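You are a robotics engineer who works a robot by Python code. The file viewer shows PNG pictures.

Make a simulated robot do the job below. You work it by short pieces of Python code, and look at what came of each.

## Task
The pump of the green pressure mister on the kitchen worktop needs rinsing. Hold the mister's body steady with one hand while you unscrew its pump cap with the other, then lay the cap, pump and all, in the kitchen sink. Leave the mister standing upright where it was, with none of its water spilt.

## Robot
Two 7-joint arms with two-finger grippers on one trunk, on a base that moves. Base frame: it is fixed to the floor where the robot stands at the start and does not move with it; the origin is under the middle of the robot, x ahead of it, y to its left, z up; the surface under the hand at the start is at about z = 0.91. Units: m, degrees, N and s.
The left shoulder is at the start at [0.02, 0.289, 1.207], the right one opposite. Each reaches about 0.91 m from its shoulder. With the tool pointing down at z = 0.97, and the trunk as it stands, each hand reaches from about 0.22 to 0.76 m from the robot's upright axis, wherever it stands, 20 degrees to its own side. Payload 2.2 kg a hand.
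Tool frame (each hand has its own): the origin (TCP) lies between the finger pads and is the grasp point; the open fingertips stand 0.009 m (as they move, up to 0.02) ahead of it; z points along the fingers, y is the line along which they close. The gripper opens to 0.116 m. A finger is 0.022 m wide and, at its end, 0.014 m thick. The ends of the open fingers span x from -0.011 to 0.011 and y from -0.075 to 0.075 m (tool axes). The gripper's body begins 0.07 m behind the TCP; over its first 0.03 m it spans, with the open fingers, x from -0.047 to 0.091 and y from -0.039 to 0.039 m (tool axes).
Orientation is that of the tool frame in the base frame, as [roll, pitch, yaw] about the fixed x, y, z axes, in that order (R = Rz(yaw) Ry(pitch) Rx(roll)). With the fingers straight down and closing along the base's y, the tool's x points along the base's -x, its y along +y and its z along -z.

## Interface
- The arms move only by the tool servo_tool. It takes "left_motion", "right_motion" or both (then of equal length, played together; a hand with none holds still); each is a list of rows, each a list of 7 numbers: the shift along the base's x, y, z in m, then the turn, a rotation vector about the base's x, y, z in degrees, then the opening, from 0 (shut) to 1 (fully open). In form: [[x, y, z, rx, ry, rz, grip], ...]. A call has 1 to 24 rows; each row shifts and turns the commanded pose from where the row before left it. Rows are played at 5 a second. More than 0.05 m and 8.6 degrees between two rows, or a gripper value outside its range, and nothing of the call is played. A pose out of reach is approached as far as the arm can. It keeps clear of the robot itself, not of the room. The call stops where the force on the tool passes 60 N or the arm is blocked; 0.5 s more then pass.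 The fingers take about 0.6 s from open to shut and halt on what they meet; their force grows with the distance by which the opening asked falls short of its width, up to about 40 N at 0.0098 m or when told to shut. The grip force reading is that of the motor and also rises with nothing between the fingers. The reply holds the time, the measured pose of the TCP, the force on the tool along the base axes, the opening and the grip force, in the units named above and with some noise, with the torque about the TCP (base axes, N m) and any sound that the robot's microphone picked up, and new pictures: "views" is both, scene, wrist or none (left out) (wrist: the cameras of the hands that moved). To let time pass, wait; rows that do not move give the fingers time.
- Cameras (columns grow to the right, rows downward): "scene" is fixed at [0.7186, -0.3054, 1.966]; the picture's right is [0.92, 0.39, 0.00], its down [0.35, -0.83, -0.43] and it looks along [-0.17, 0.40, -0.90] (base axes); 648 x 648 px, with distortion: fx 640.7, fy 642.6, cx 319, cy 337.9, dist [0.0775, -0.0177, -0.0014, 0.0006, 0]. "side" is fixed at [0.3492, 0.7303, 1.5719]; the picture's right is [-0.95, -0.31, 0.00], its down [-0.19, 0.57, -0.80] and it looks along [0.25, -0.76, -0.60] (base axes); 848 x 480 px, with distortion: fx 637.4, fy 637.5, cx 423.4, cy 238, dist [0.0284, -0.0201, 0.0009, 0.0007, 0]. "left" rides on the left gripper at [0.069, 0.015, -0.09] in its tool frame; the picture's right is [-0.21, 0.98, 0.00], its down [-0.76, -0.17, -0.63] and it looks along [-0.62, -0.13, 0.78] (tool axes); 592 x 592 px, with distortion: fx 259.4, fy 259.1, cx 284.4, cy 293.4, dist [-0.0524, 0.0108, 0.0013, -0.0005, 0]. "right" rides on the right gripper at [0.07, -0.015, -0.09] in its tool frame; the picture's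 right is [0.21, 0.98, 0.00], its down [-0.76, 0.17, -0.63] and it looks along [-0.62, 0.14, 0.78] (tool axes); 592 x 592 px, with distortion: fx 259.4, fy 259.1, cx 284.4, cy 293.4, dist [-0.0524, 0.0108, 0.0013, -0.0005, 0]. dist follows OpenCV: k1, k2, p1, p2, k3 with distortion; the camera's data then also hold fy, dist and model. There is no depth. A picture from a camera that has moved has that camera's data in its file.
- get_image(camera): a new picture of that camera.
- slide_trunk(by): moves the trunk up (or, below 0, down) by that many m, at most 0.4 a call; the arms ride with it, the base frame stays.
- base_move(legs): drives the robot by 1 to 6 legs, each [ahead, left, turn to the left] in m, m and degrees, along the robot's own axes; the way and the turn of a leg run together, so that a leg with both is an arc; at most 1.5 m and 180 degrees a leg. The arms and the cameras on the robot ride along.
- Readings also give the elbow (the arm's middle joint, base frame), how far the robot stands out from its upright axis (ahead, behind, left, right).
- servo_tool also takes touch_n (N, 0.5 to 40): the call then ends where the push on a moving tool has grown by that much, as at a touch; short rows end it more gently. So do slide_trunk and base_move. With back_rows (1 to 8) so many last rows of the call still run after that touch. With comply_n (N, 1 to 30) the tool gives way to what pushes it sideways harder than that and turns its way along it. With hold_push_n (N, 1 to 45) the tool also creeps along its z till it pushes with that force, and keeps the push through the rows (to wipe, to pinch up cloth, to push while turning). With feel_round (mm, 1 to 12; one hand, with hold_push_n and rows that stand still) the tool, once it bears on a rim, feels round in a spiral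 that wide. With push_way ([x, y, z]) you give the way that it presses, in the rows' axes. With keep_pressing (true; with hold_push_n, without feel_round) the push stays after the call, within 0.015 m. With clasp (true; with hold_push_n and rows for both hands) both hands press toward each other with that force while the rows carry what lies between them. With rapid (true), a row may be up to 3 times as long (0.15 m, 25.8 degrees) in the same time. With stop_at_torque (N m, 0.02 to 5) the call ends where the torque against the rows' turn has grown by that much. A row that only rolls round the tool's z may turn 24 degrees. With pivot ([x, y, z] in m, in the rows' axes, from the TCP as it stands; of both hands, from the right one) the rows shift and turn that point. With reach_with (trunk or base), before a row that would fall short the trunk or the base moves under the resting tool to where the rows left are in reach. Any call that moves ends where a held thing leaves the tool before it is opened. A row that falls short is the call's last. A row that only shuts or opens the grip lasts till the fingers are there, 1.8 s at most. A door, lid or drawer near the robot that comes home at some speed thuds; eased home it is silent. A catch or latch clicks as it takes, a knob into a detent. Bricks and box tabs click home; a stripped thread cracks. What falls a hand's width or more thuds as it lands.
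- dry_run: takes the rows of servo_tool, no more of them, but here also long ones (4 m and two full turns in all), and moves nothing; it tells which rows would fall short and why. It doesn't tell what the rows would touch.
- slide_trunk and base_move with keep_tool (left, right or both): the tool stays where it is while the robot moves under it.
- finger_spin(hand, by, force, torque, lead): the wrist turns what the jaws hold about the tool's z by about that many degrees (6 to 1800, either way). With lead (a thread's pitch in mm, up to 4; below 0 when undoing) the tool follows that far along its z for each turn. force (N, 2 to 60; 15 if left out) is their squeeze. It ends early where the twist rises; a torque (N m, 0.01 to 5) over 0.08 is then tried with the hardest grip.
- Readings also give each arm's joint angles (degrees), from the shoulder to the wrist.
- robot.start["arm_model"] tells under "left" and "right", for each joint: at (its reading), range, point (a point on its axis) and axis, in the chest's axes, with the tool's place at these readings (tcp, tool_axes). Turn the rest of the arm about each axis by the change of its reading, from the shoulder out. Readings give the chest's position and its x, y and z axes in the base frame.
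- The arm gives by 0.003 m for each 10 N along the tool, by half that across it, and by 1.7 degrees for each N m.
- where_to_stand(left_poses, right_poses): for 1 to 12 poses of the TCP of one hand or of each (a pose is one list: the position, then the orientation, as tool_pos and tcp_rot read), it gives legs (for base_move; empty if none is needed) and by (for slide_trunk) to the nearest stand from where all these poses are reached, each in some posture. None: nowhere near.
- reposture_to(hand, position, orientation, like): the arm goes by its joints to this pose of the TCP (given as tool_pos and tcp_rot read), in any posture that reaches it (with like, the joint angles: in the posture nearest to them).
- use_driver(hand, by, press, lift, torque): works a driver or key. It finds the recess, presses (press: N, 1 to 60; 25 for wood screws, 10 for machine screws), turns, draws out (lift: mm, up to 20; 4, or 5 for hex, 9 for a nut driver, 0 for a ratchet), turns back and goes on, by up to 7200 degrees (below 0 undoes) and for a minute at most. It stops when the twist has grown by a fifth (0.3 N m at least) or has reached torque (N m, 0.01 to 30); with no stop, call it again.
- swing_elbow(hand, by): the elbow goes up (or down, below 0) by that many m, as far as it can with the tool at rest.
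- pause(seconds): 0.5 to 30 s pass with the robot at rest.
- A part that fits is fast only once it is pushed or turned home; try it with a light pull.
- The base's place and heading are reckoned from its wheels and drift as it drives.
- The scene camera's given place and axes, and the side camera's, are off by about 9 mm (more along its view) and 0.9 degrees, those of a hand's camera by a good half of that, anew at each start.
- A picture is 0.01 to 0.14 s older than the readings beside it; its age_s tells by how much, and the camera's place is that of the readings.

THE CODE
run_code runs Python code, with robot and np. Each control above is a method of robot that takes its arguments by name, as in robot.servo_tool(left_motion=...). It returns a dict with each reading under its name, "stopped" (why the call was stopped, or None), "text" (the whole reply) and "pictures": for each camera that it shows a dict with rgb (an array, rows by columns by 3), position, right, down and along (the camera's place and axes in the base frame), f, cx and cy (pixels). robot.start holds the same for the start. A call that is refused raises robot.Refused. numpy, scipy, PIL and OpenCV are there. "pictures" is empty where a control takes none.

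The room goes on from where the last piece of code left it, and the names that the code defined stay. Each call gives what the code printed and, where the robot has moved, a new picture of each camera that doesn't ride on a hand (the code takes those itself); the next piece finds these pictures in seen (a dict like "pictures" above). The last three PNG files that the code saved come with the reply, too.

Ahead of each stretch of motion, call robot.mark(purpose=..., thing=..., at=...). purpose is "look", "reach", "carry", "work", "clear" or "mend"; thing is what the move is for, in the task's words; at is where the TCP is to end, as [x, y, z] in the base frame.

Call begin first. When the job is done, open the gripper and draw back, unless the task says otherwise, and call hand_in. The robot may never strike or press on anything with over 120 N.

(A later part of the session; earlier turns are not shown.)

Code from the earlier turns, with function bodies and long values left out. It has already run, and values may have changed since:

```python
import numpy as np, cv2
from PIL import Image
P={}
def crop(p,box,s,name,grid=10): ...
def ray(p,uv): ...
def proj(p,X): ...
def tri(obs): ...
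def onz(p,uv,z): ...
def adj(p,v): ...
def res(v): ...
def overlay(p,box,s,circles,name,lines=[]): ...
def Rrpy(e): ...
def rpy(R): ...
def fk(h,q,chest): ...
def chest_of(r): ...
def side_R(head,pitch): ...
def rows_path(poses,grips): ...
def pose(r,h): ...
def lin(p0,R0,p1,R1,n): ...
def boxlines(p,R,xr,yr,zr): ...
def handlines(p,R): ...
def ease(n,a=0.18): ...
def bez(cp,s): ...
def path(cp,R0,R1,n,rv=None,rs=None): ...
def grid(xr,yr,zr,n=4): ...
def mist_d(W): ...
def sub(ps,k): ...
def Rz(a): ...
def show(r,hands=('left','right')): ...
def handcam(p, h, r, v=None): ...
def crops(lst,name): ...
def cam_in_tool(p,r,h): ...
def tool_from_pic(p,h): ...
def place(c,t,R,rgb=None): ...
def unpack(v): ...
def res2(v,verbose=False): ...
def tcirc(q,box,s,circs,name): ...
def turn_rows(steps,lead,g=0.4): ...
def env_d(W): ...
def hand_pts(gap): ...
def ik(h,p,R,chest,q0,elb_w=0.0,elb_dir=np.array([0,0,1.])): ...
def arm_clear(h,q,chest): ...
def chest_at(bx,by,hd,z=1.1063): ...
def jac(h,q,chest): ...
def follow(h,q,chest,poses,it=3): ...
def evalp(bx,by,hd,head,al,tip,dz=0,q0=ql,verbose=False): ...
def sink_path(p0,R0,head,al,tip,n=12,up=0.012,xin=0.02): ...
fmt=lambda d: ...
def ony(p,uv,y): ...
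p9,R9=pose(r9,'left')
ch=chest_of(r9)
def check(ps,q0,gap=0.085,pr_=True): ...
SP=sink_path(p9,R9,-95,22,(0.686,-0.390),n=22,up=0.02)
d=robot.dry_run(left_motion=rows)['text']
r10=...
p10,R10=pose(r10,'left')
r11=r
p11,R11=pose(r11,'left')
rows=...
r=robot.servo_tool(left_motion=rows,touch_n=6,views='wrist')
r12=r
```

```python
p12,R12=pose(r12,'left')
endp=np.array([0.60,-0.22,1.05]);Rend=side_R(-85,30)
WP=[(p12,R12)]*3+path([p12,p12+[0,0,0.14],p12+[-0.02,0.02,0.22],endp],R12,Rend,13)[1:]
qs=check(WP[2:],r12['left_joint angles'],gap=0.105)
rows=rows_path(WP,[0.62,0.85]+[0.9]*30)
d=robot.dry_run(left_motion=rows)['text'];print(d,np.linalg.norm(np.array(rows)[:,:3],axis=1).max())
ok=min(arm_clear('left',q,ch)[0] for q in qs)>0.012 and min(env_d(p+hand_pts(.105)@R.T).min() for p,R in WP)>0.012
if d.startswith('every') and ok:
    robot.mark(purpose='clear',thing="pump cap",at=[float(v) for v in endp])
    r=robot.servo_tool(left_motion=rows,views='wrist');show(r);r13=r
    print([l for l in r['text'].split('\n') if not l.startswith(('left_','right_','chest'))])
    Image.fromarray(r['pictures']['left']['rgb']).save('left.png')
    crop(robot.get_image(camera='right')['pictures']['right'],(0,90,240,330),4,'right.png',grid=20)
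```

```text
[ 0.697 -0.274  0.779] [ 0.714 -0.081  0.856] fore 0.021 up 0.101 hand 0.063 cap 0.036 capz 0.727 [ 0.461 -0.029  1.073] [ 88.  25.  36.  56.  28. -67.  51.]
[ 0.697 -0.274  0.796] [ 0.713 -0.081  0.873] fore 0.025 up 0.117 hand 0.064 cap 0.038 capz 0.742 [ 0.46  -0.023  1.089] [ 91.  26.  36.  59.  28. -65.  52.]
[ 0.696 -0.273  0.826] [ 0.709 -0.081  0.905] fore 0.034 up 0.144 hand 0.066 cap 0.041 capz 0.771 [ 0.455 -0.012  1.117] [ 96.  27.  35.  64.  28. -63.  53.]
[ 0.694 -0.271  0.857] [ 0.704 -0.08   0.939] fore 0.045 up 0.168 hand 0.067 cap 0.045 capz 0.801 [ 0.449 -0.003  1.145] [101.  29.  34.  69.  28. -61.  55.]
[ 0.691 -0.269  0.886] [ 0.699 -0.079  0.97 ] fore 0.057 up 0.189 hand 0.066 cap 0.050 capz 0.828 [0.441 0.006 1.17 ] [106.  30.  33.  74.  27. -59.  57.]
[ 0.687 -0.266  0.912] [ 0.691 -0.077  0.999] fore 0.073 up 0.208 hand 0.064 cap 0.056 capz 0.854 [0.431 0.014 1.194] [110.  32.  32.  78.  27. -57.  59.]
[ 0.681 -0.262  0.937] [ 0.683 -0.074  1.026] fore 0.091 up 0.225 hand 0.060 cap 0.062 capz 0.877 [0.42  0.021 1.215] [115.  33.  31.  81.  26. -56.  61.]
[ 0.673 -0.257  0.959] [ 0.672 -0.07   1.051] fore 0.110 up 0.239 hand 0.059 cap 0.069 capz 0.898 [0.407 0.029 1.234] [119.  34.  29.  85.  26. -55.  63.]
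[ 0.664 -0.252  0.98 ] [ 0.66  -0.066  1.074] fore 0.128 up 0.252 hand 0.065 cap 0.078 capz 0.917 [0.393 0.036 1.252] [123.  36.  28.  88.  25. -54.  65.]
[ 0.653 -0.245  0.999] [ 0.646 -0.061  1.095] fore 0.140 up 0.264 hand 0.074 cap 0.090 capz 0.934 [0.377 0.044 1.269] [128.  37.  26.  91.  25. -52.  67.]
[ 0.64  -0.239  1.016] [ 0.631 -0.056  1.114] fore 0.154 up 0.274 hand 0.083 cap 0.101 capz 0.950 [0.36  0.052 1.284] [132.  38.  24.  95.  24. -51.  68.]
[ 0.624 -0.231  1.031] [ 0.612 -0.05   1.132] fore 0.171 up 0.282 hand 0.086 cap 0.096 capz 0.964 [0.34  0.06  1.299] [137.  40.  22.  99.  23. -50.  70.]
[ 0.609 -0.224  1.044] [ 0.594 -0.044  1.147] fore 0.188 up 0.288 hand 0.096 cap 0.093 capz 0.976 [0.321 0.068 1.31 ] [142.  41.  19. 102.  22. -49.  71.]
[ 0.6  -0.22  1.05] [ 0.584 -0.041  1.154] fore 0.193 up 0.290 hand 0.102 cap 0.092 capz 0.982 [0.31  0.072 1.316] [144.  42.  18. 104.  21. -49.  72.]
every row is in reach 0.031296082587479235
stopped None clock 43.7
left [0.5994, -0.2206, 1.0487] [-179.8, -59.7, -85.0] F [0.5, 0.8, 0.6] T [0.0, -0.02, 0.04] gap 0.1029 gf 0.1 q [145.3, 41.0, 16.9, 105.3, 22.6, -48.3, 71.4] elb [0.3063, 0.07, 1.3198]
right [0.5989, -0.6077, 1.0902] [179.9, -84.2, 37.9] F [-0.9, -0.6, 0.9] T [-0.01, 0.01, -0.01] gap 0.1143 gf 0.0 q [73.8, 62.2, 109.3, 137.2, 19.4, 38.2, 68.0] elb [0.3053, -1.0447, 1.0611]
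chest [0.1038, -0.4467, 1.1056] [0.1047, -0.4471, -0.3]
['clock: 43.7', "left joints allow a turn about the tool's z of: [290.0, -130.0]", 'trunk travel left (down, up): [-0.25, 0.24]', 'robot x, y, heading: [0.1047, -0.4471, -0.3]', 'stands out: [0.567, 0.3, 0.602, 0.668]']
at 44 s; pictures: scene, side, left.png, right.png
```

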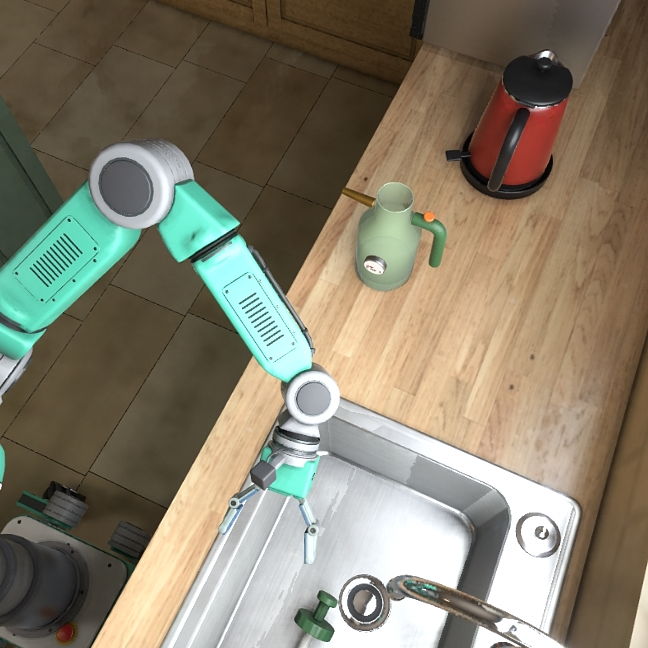

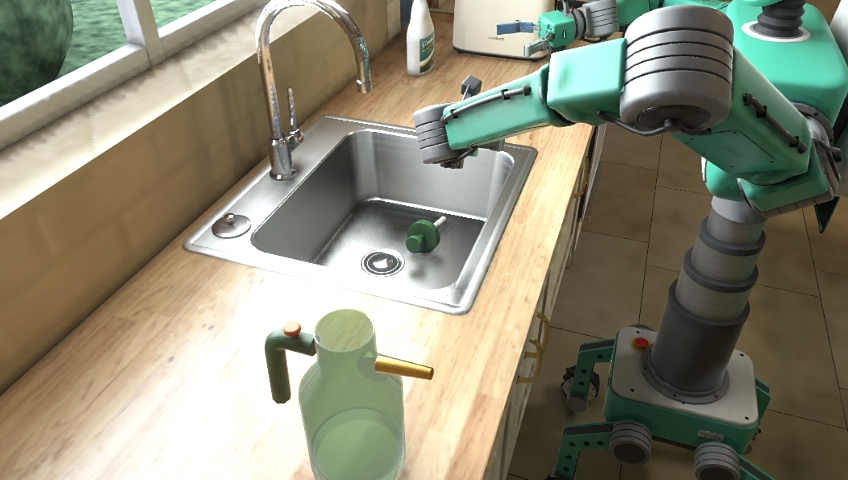

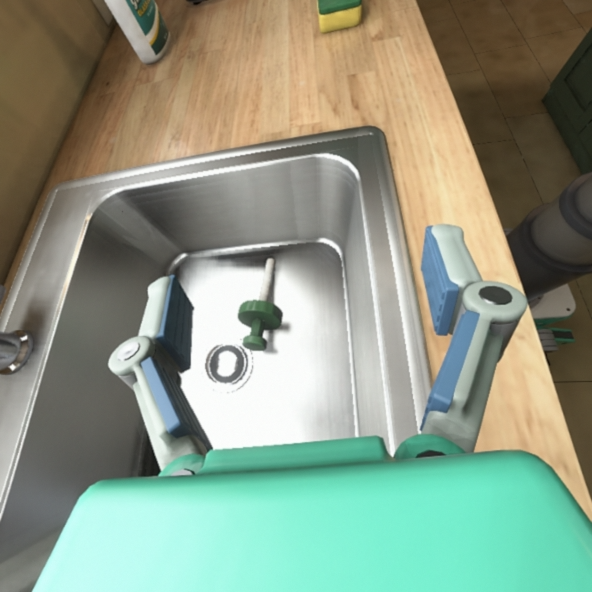

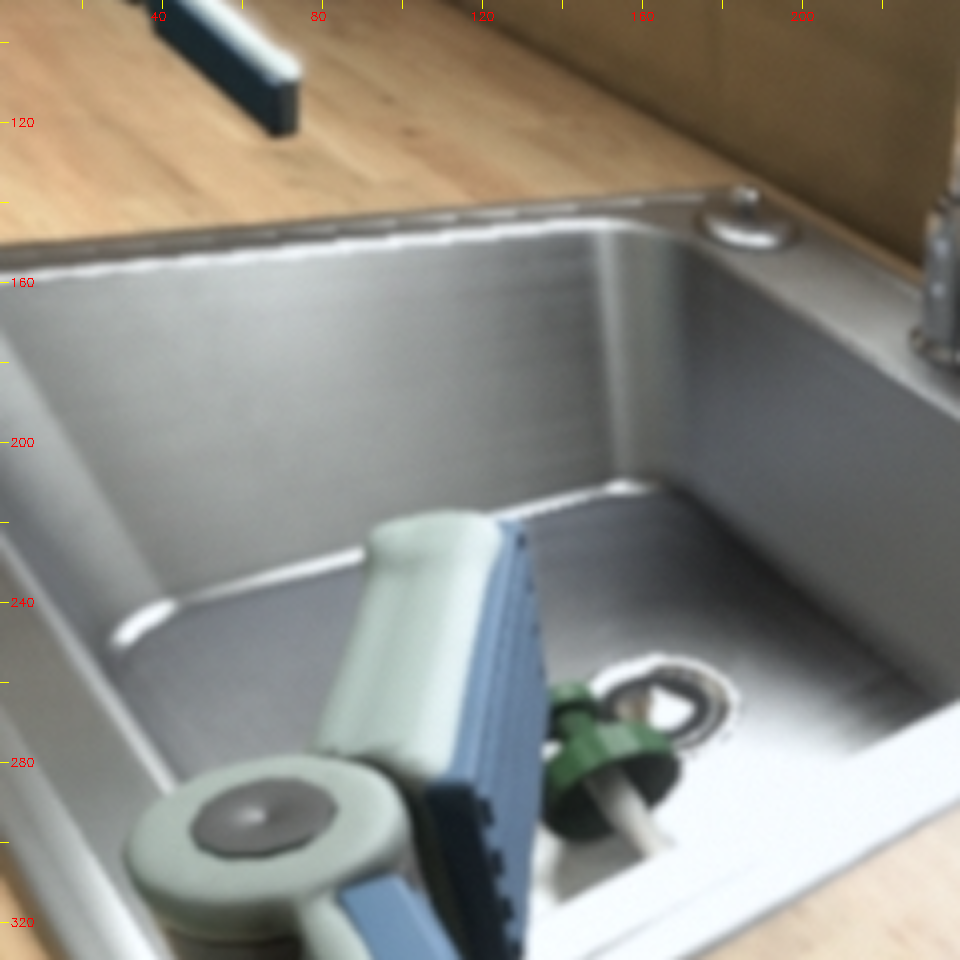

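```python
N={c:robot.get_image(camera=c)['pictures'][c] for c in('scene','side')}
crops([(P['side'],(250,270,450,480),3),(N['side'],(250,270,450,480),3)],'a.png')
crops([(P['scene'],(330,155,470,305),4),(N['scene'],(330,155,470,305),4)],'b.png')
print(np.abs(N['side']['rgb'][210:260,400:450].astype(int)-seen['side']['rgb'][210:260,400:450]).mean())
```

```text
0.8341333333333333
at 44 s; pictures: a.png, b.png
```

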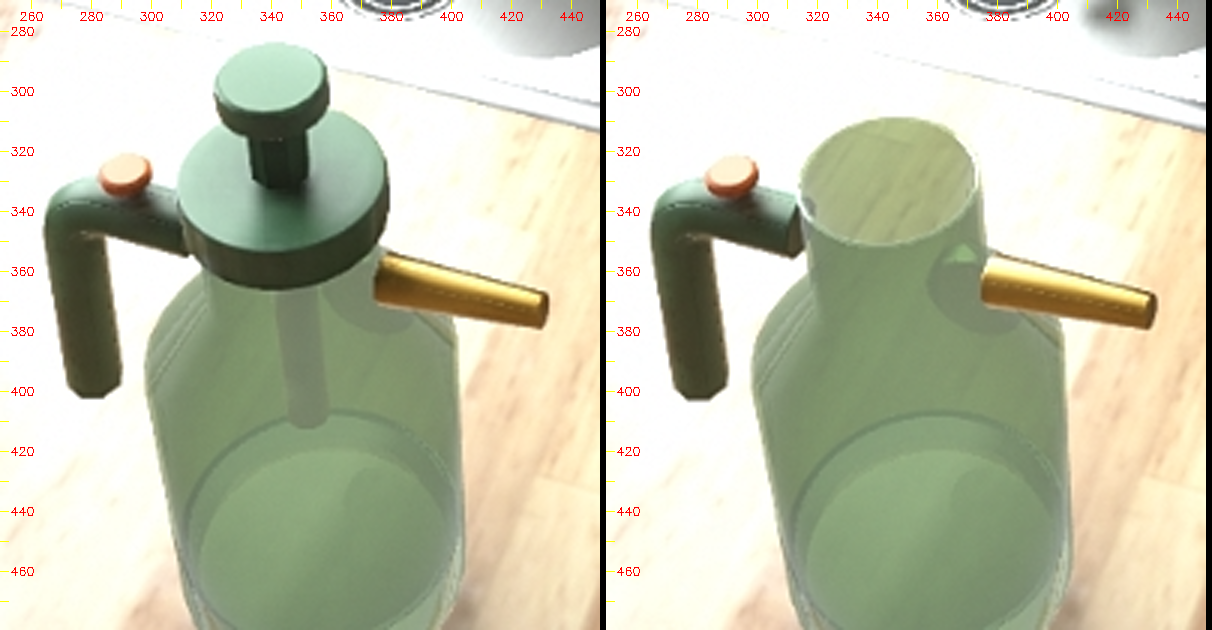

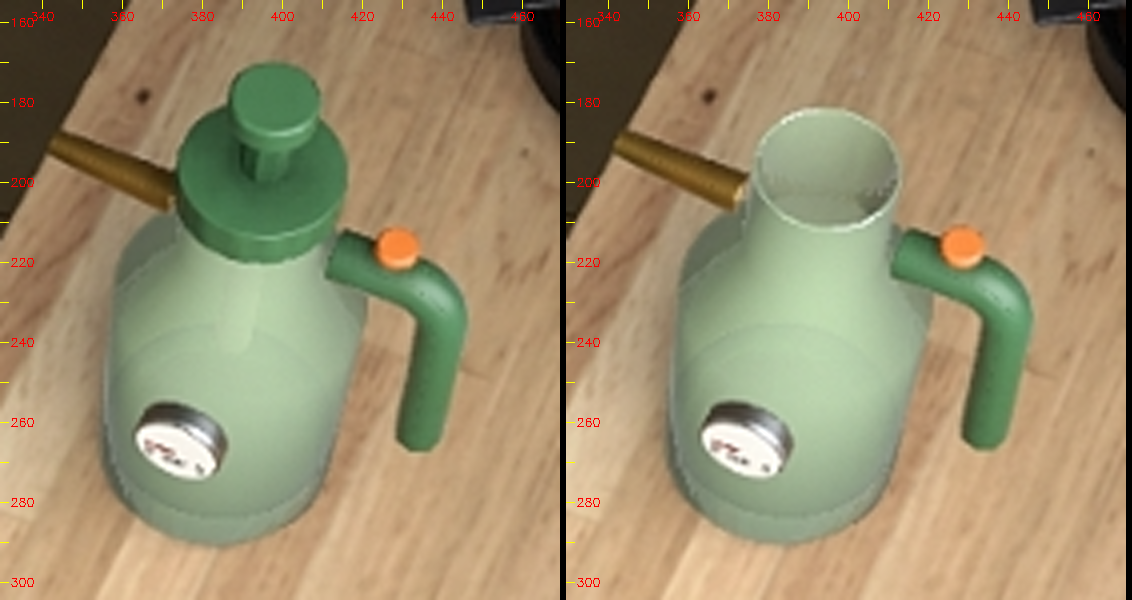

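Request:
hand_in()

```text
Handed in.
```

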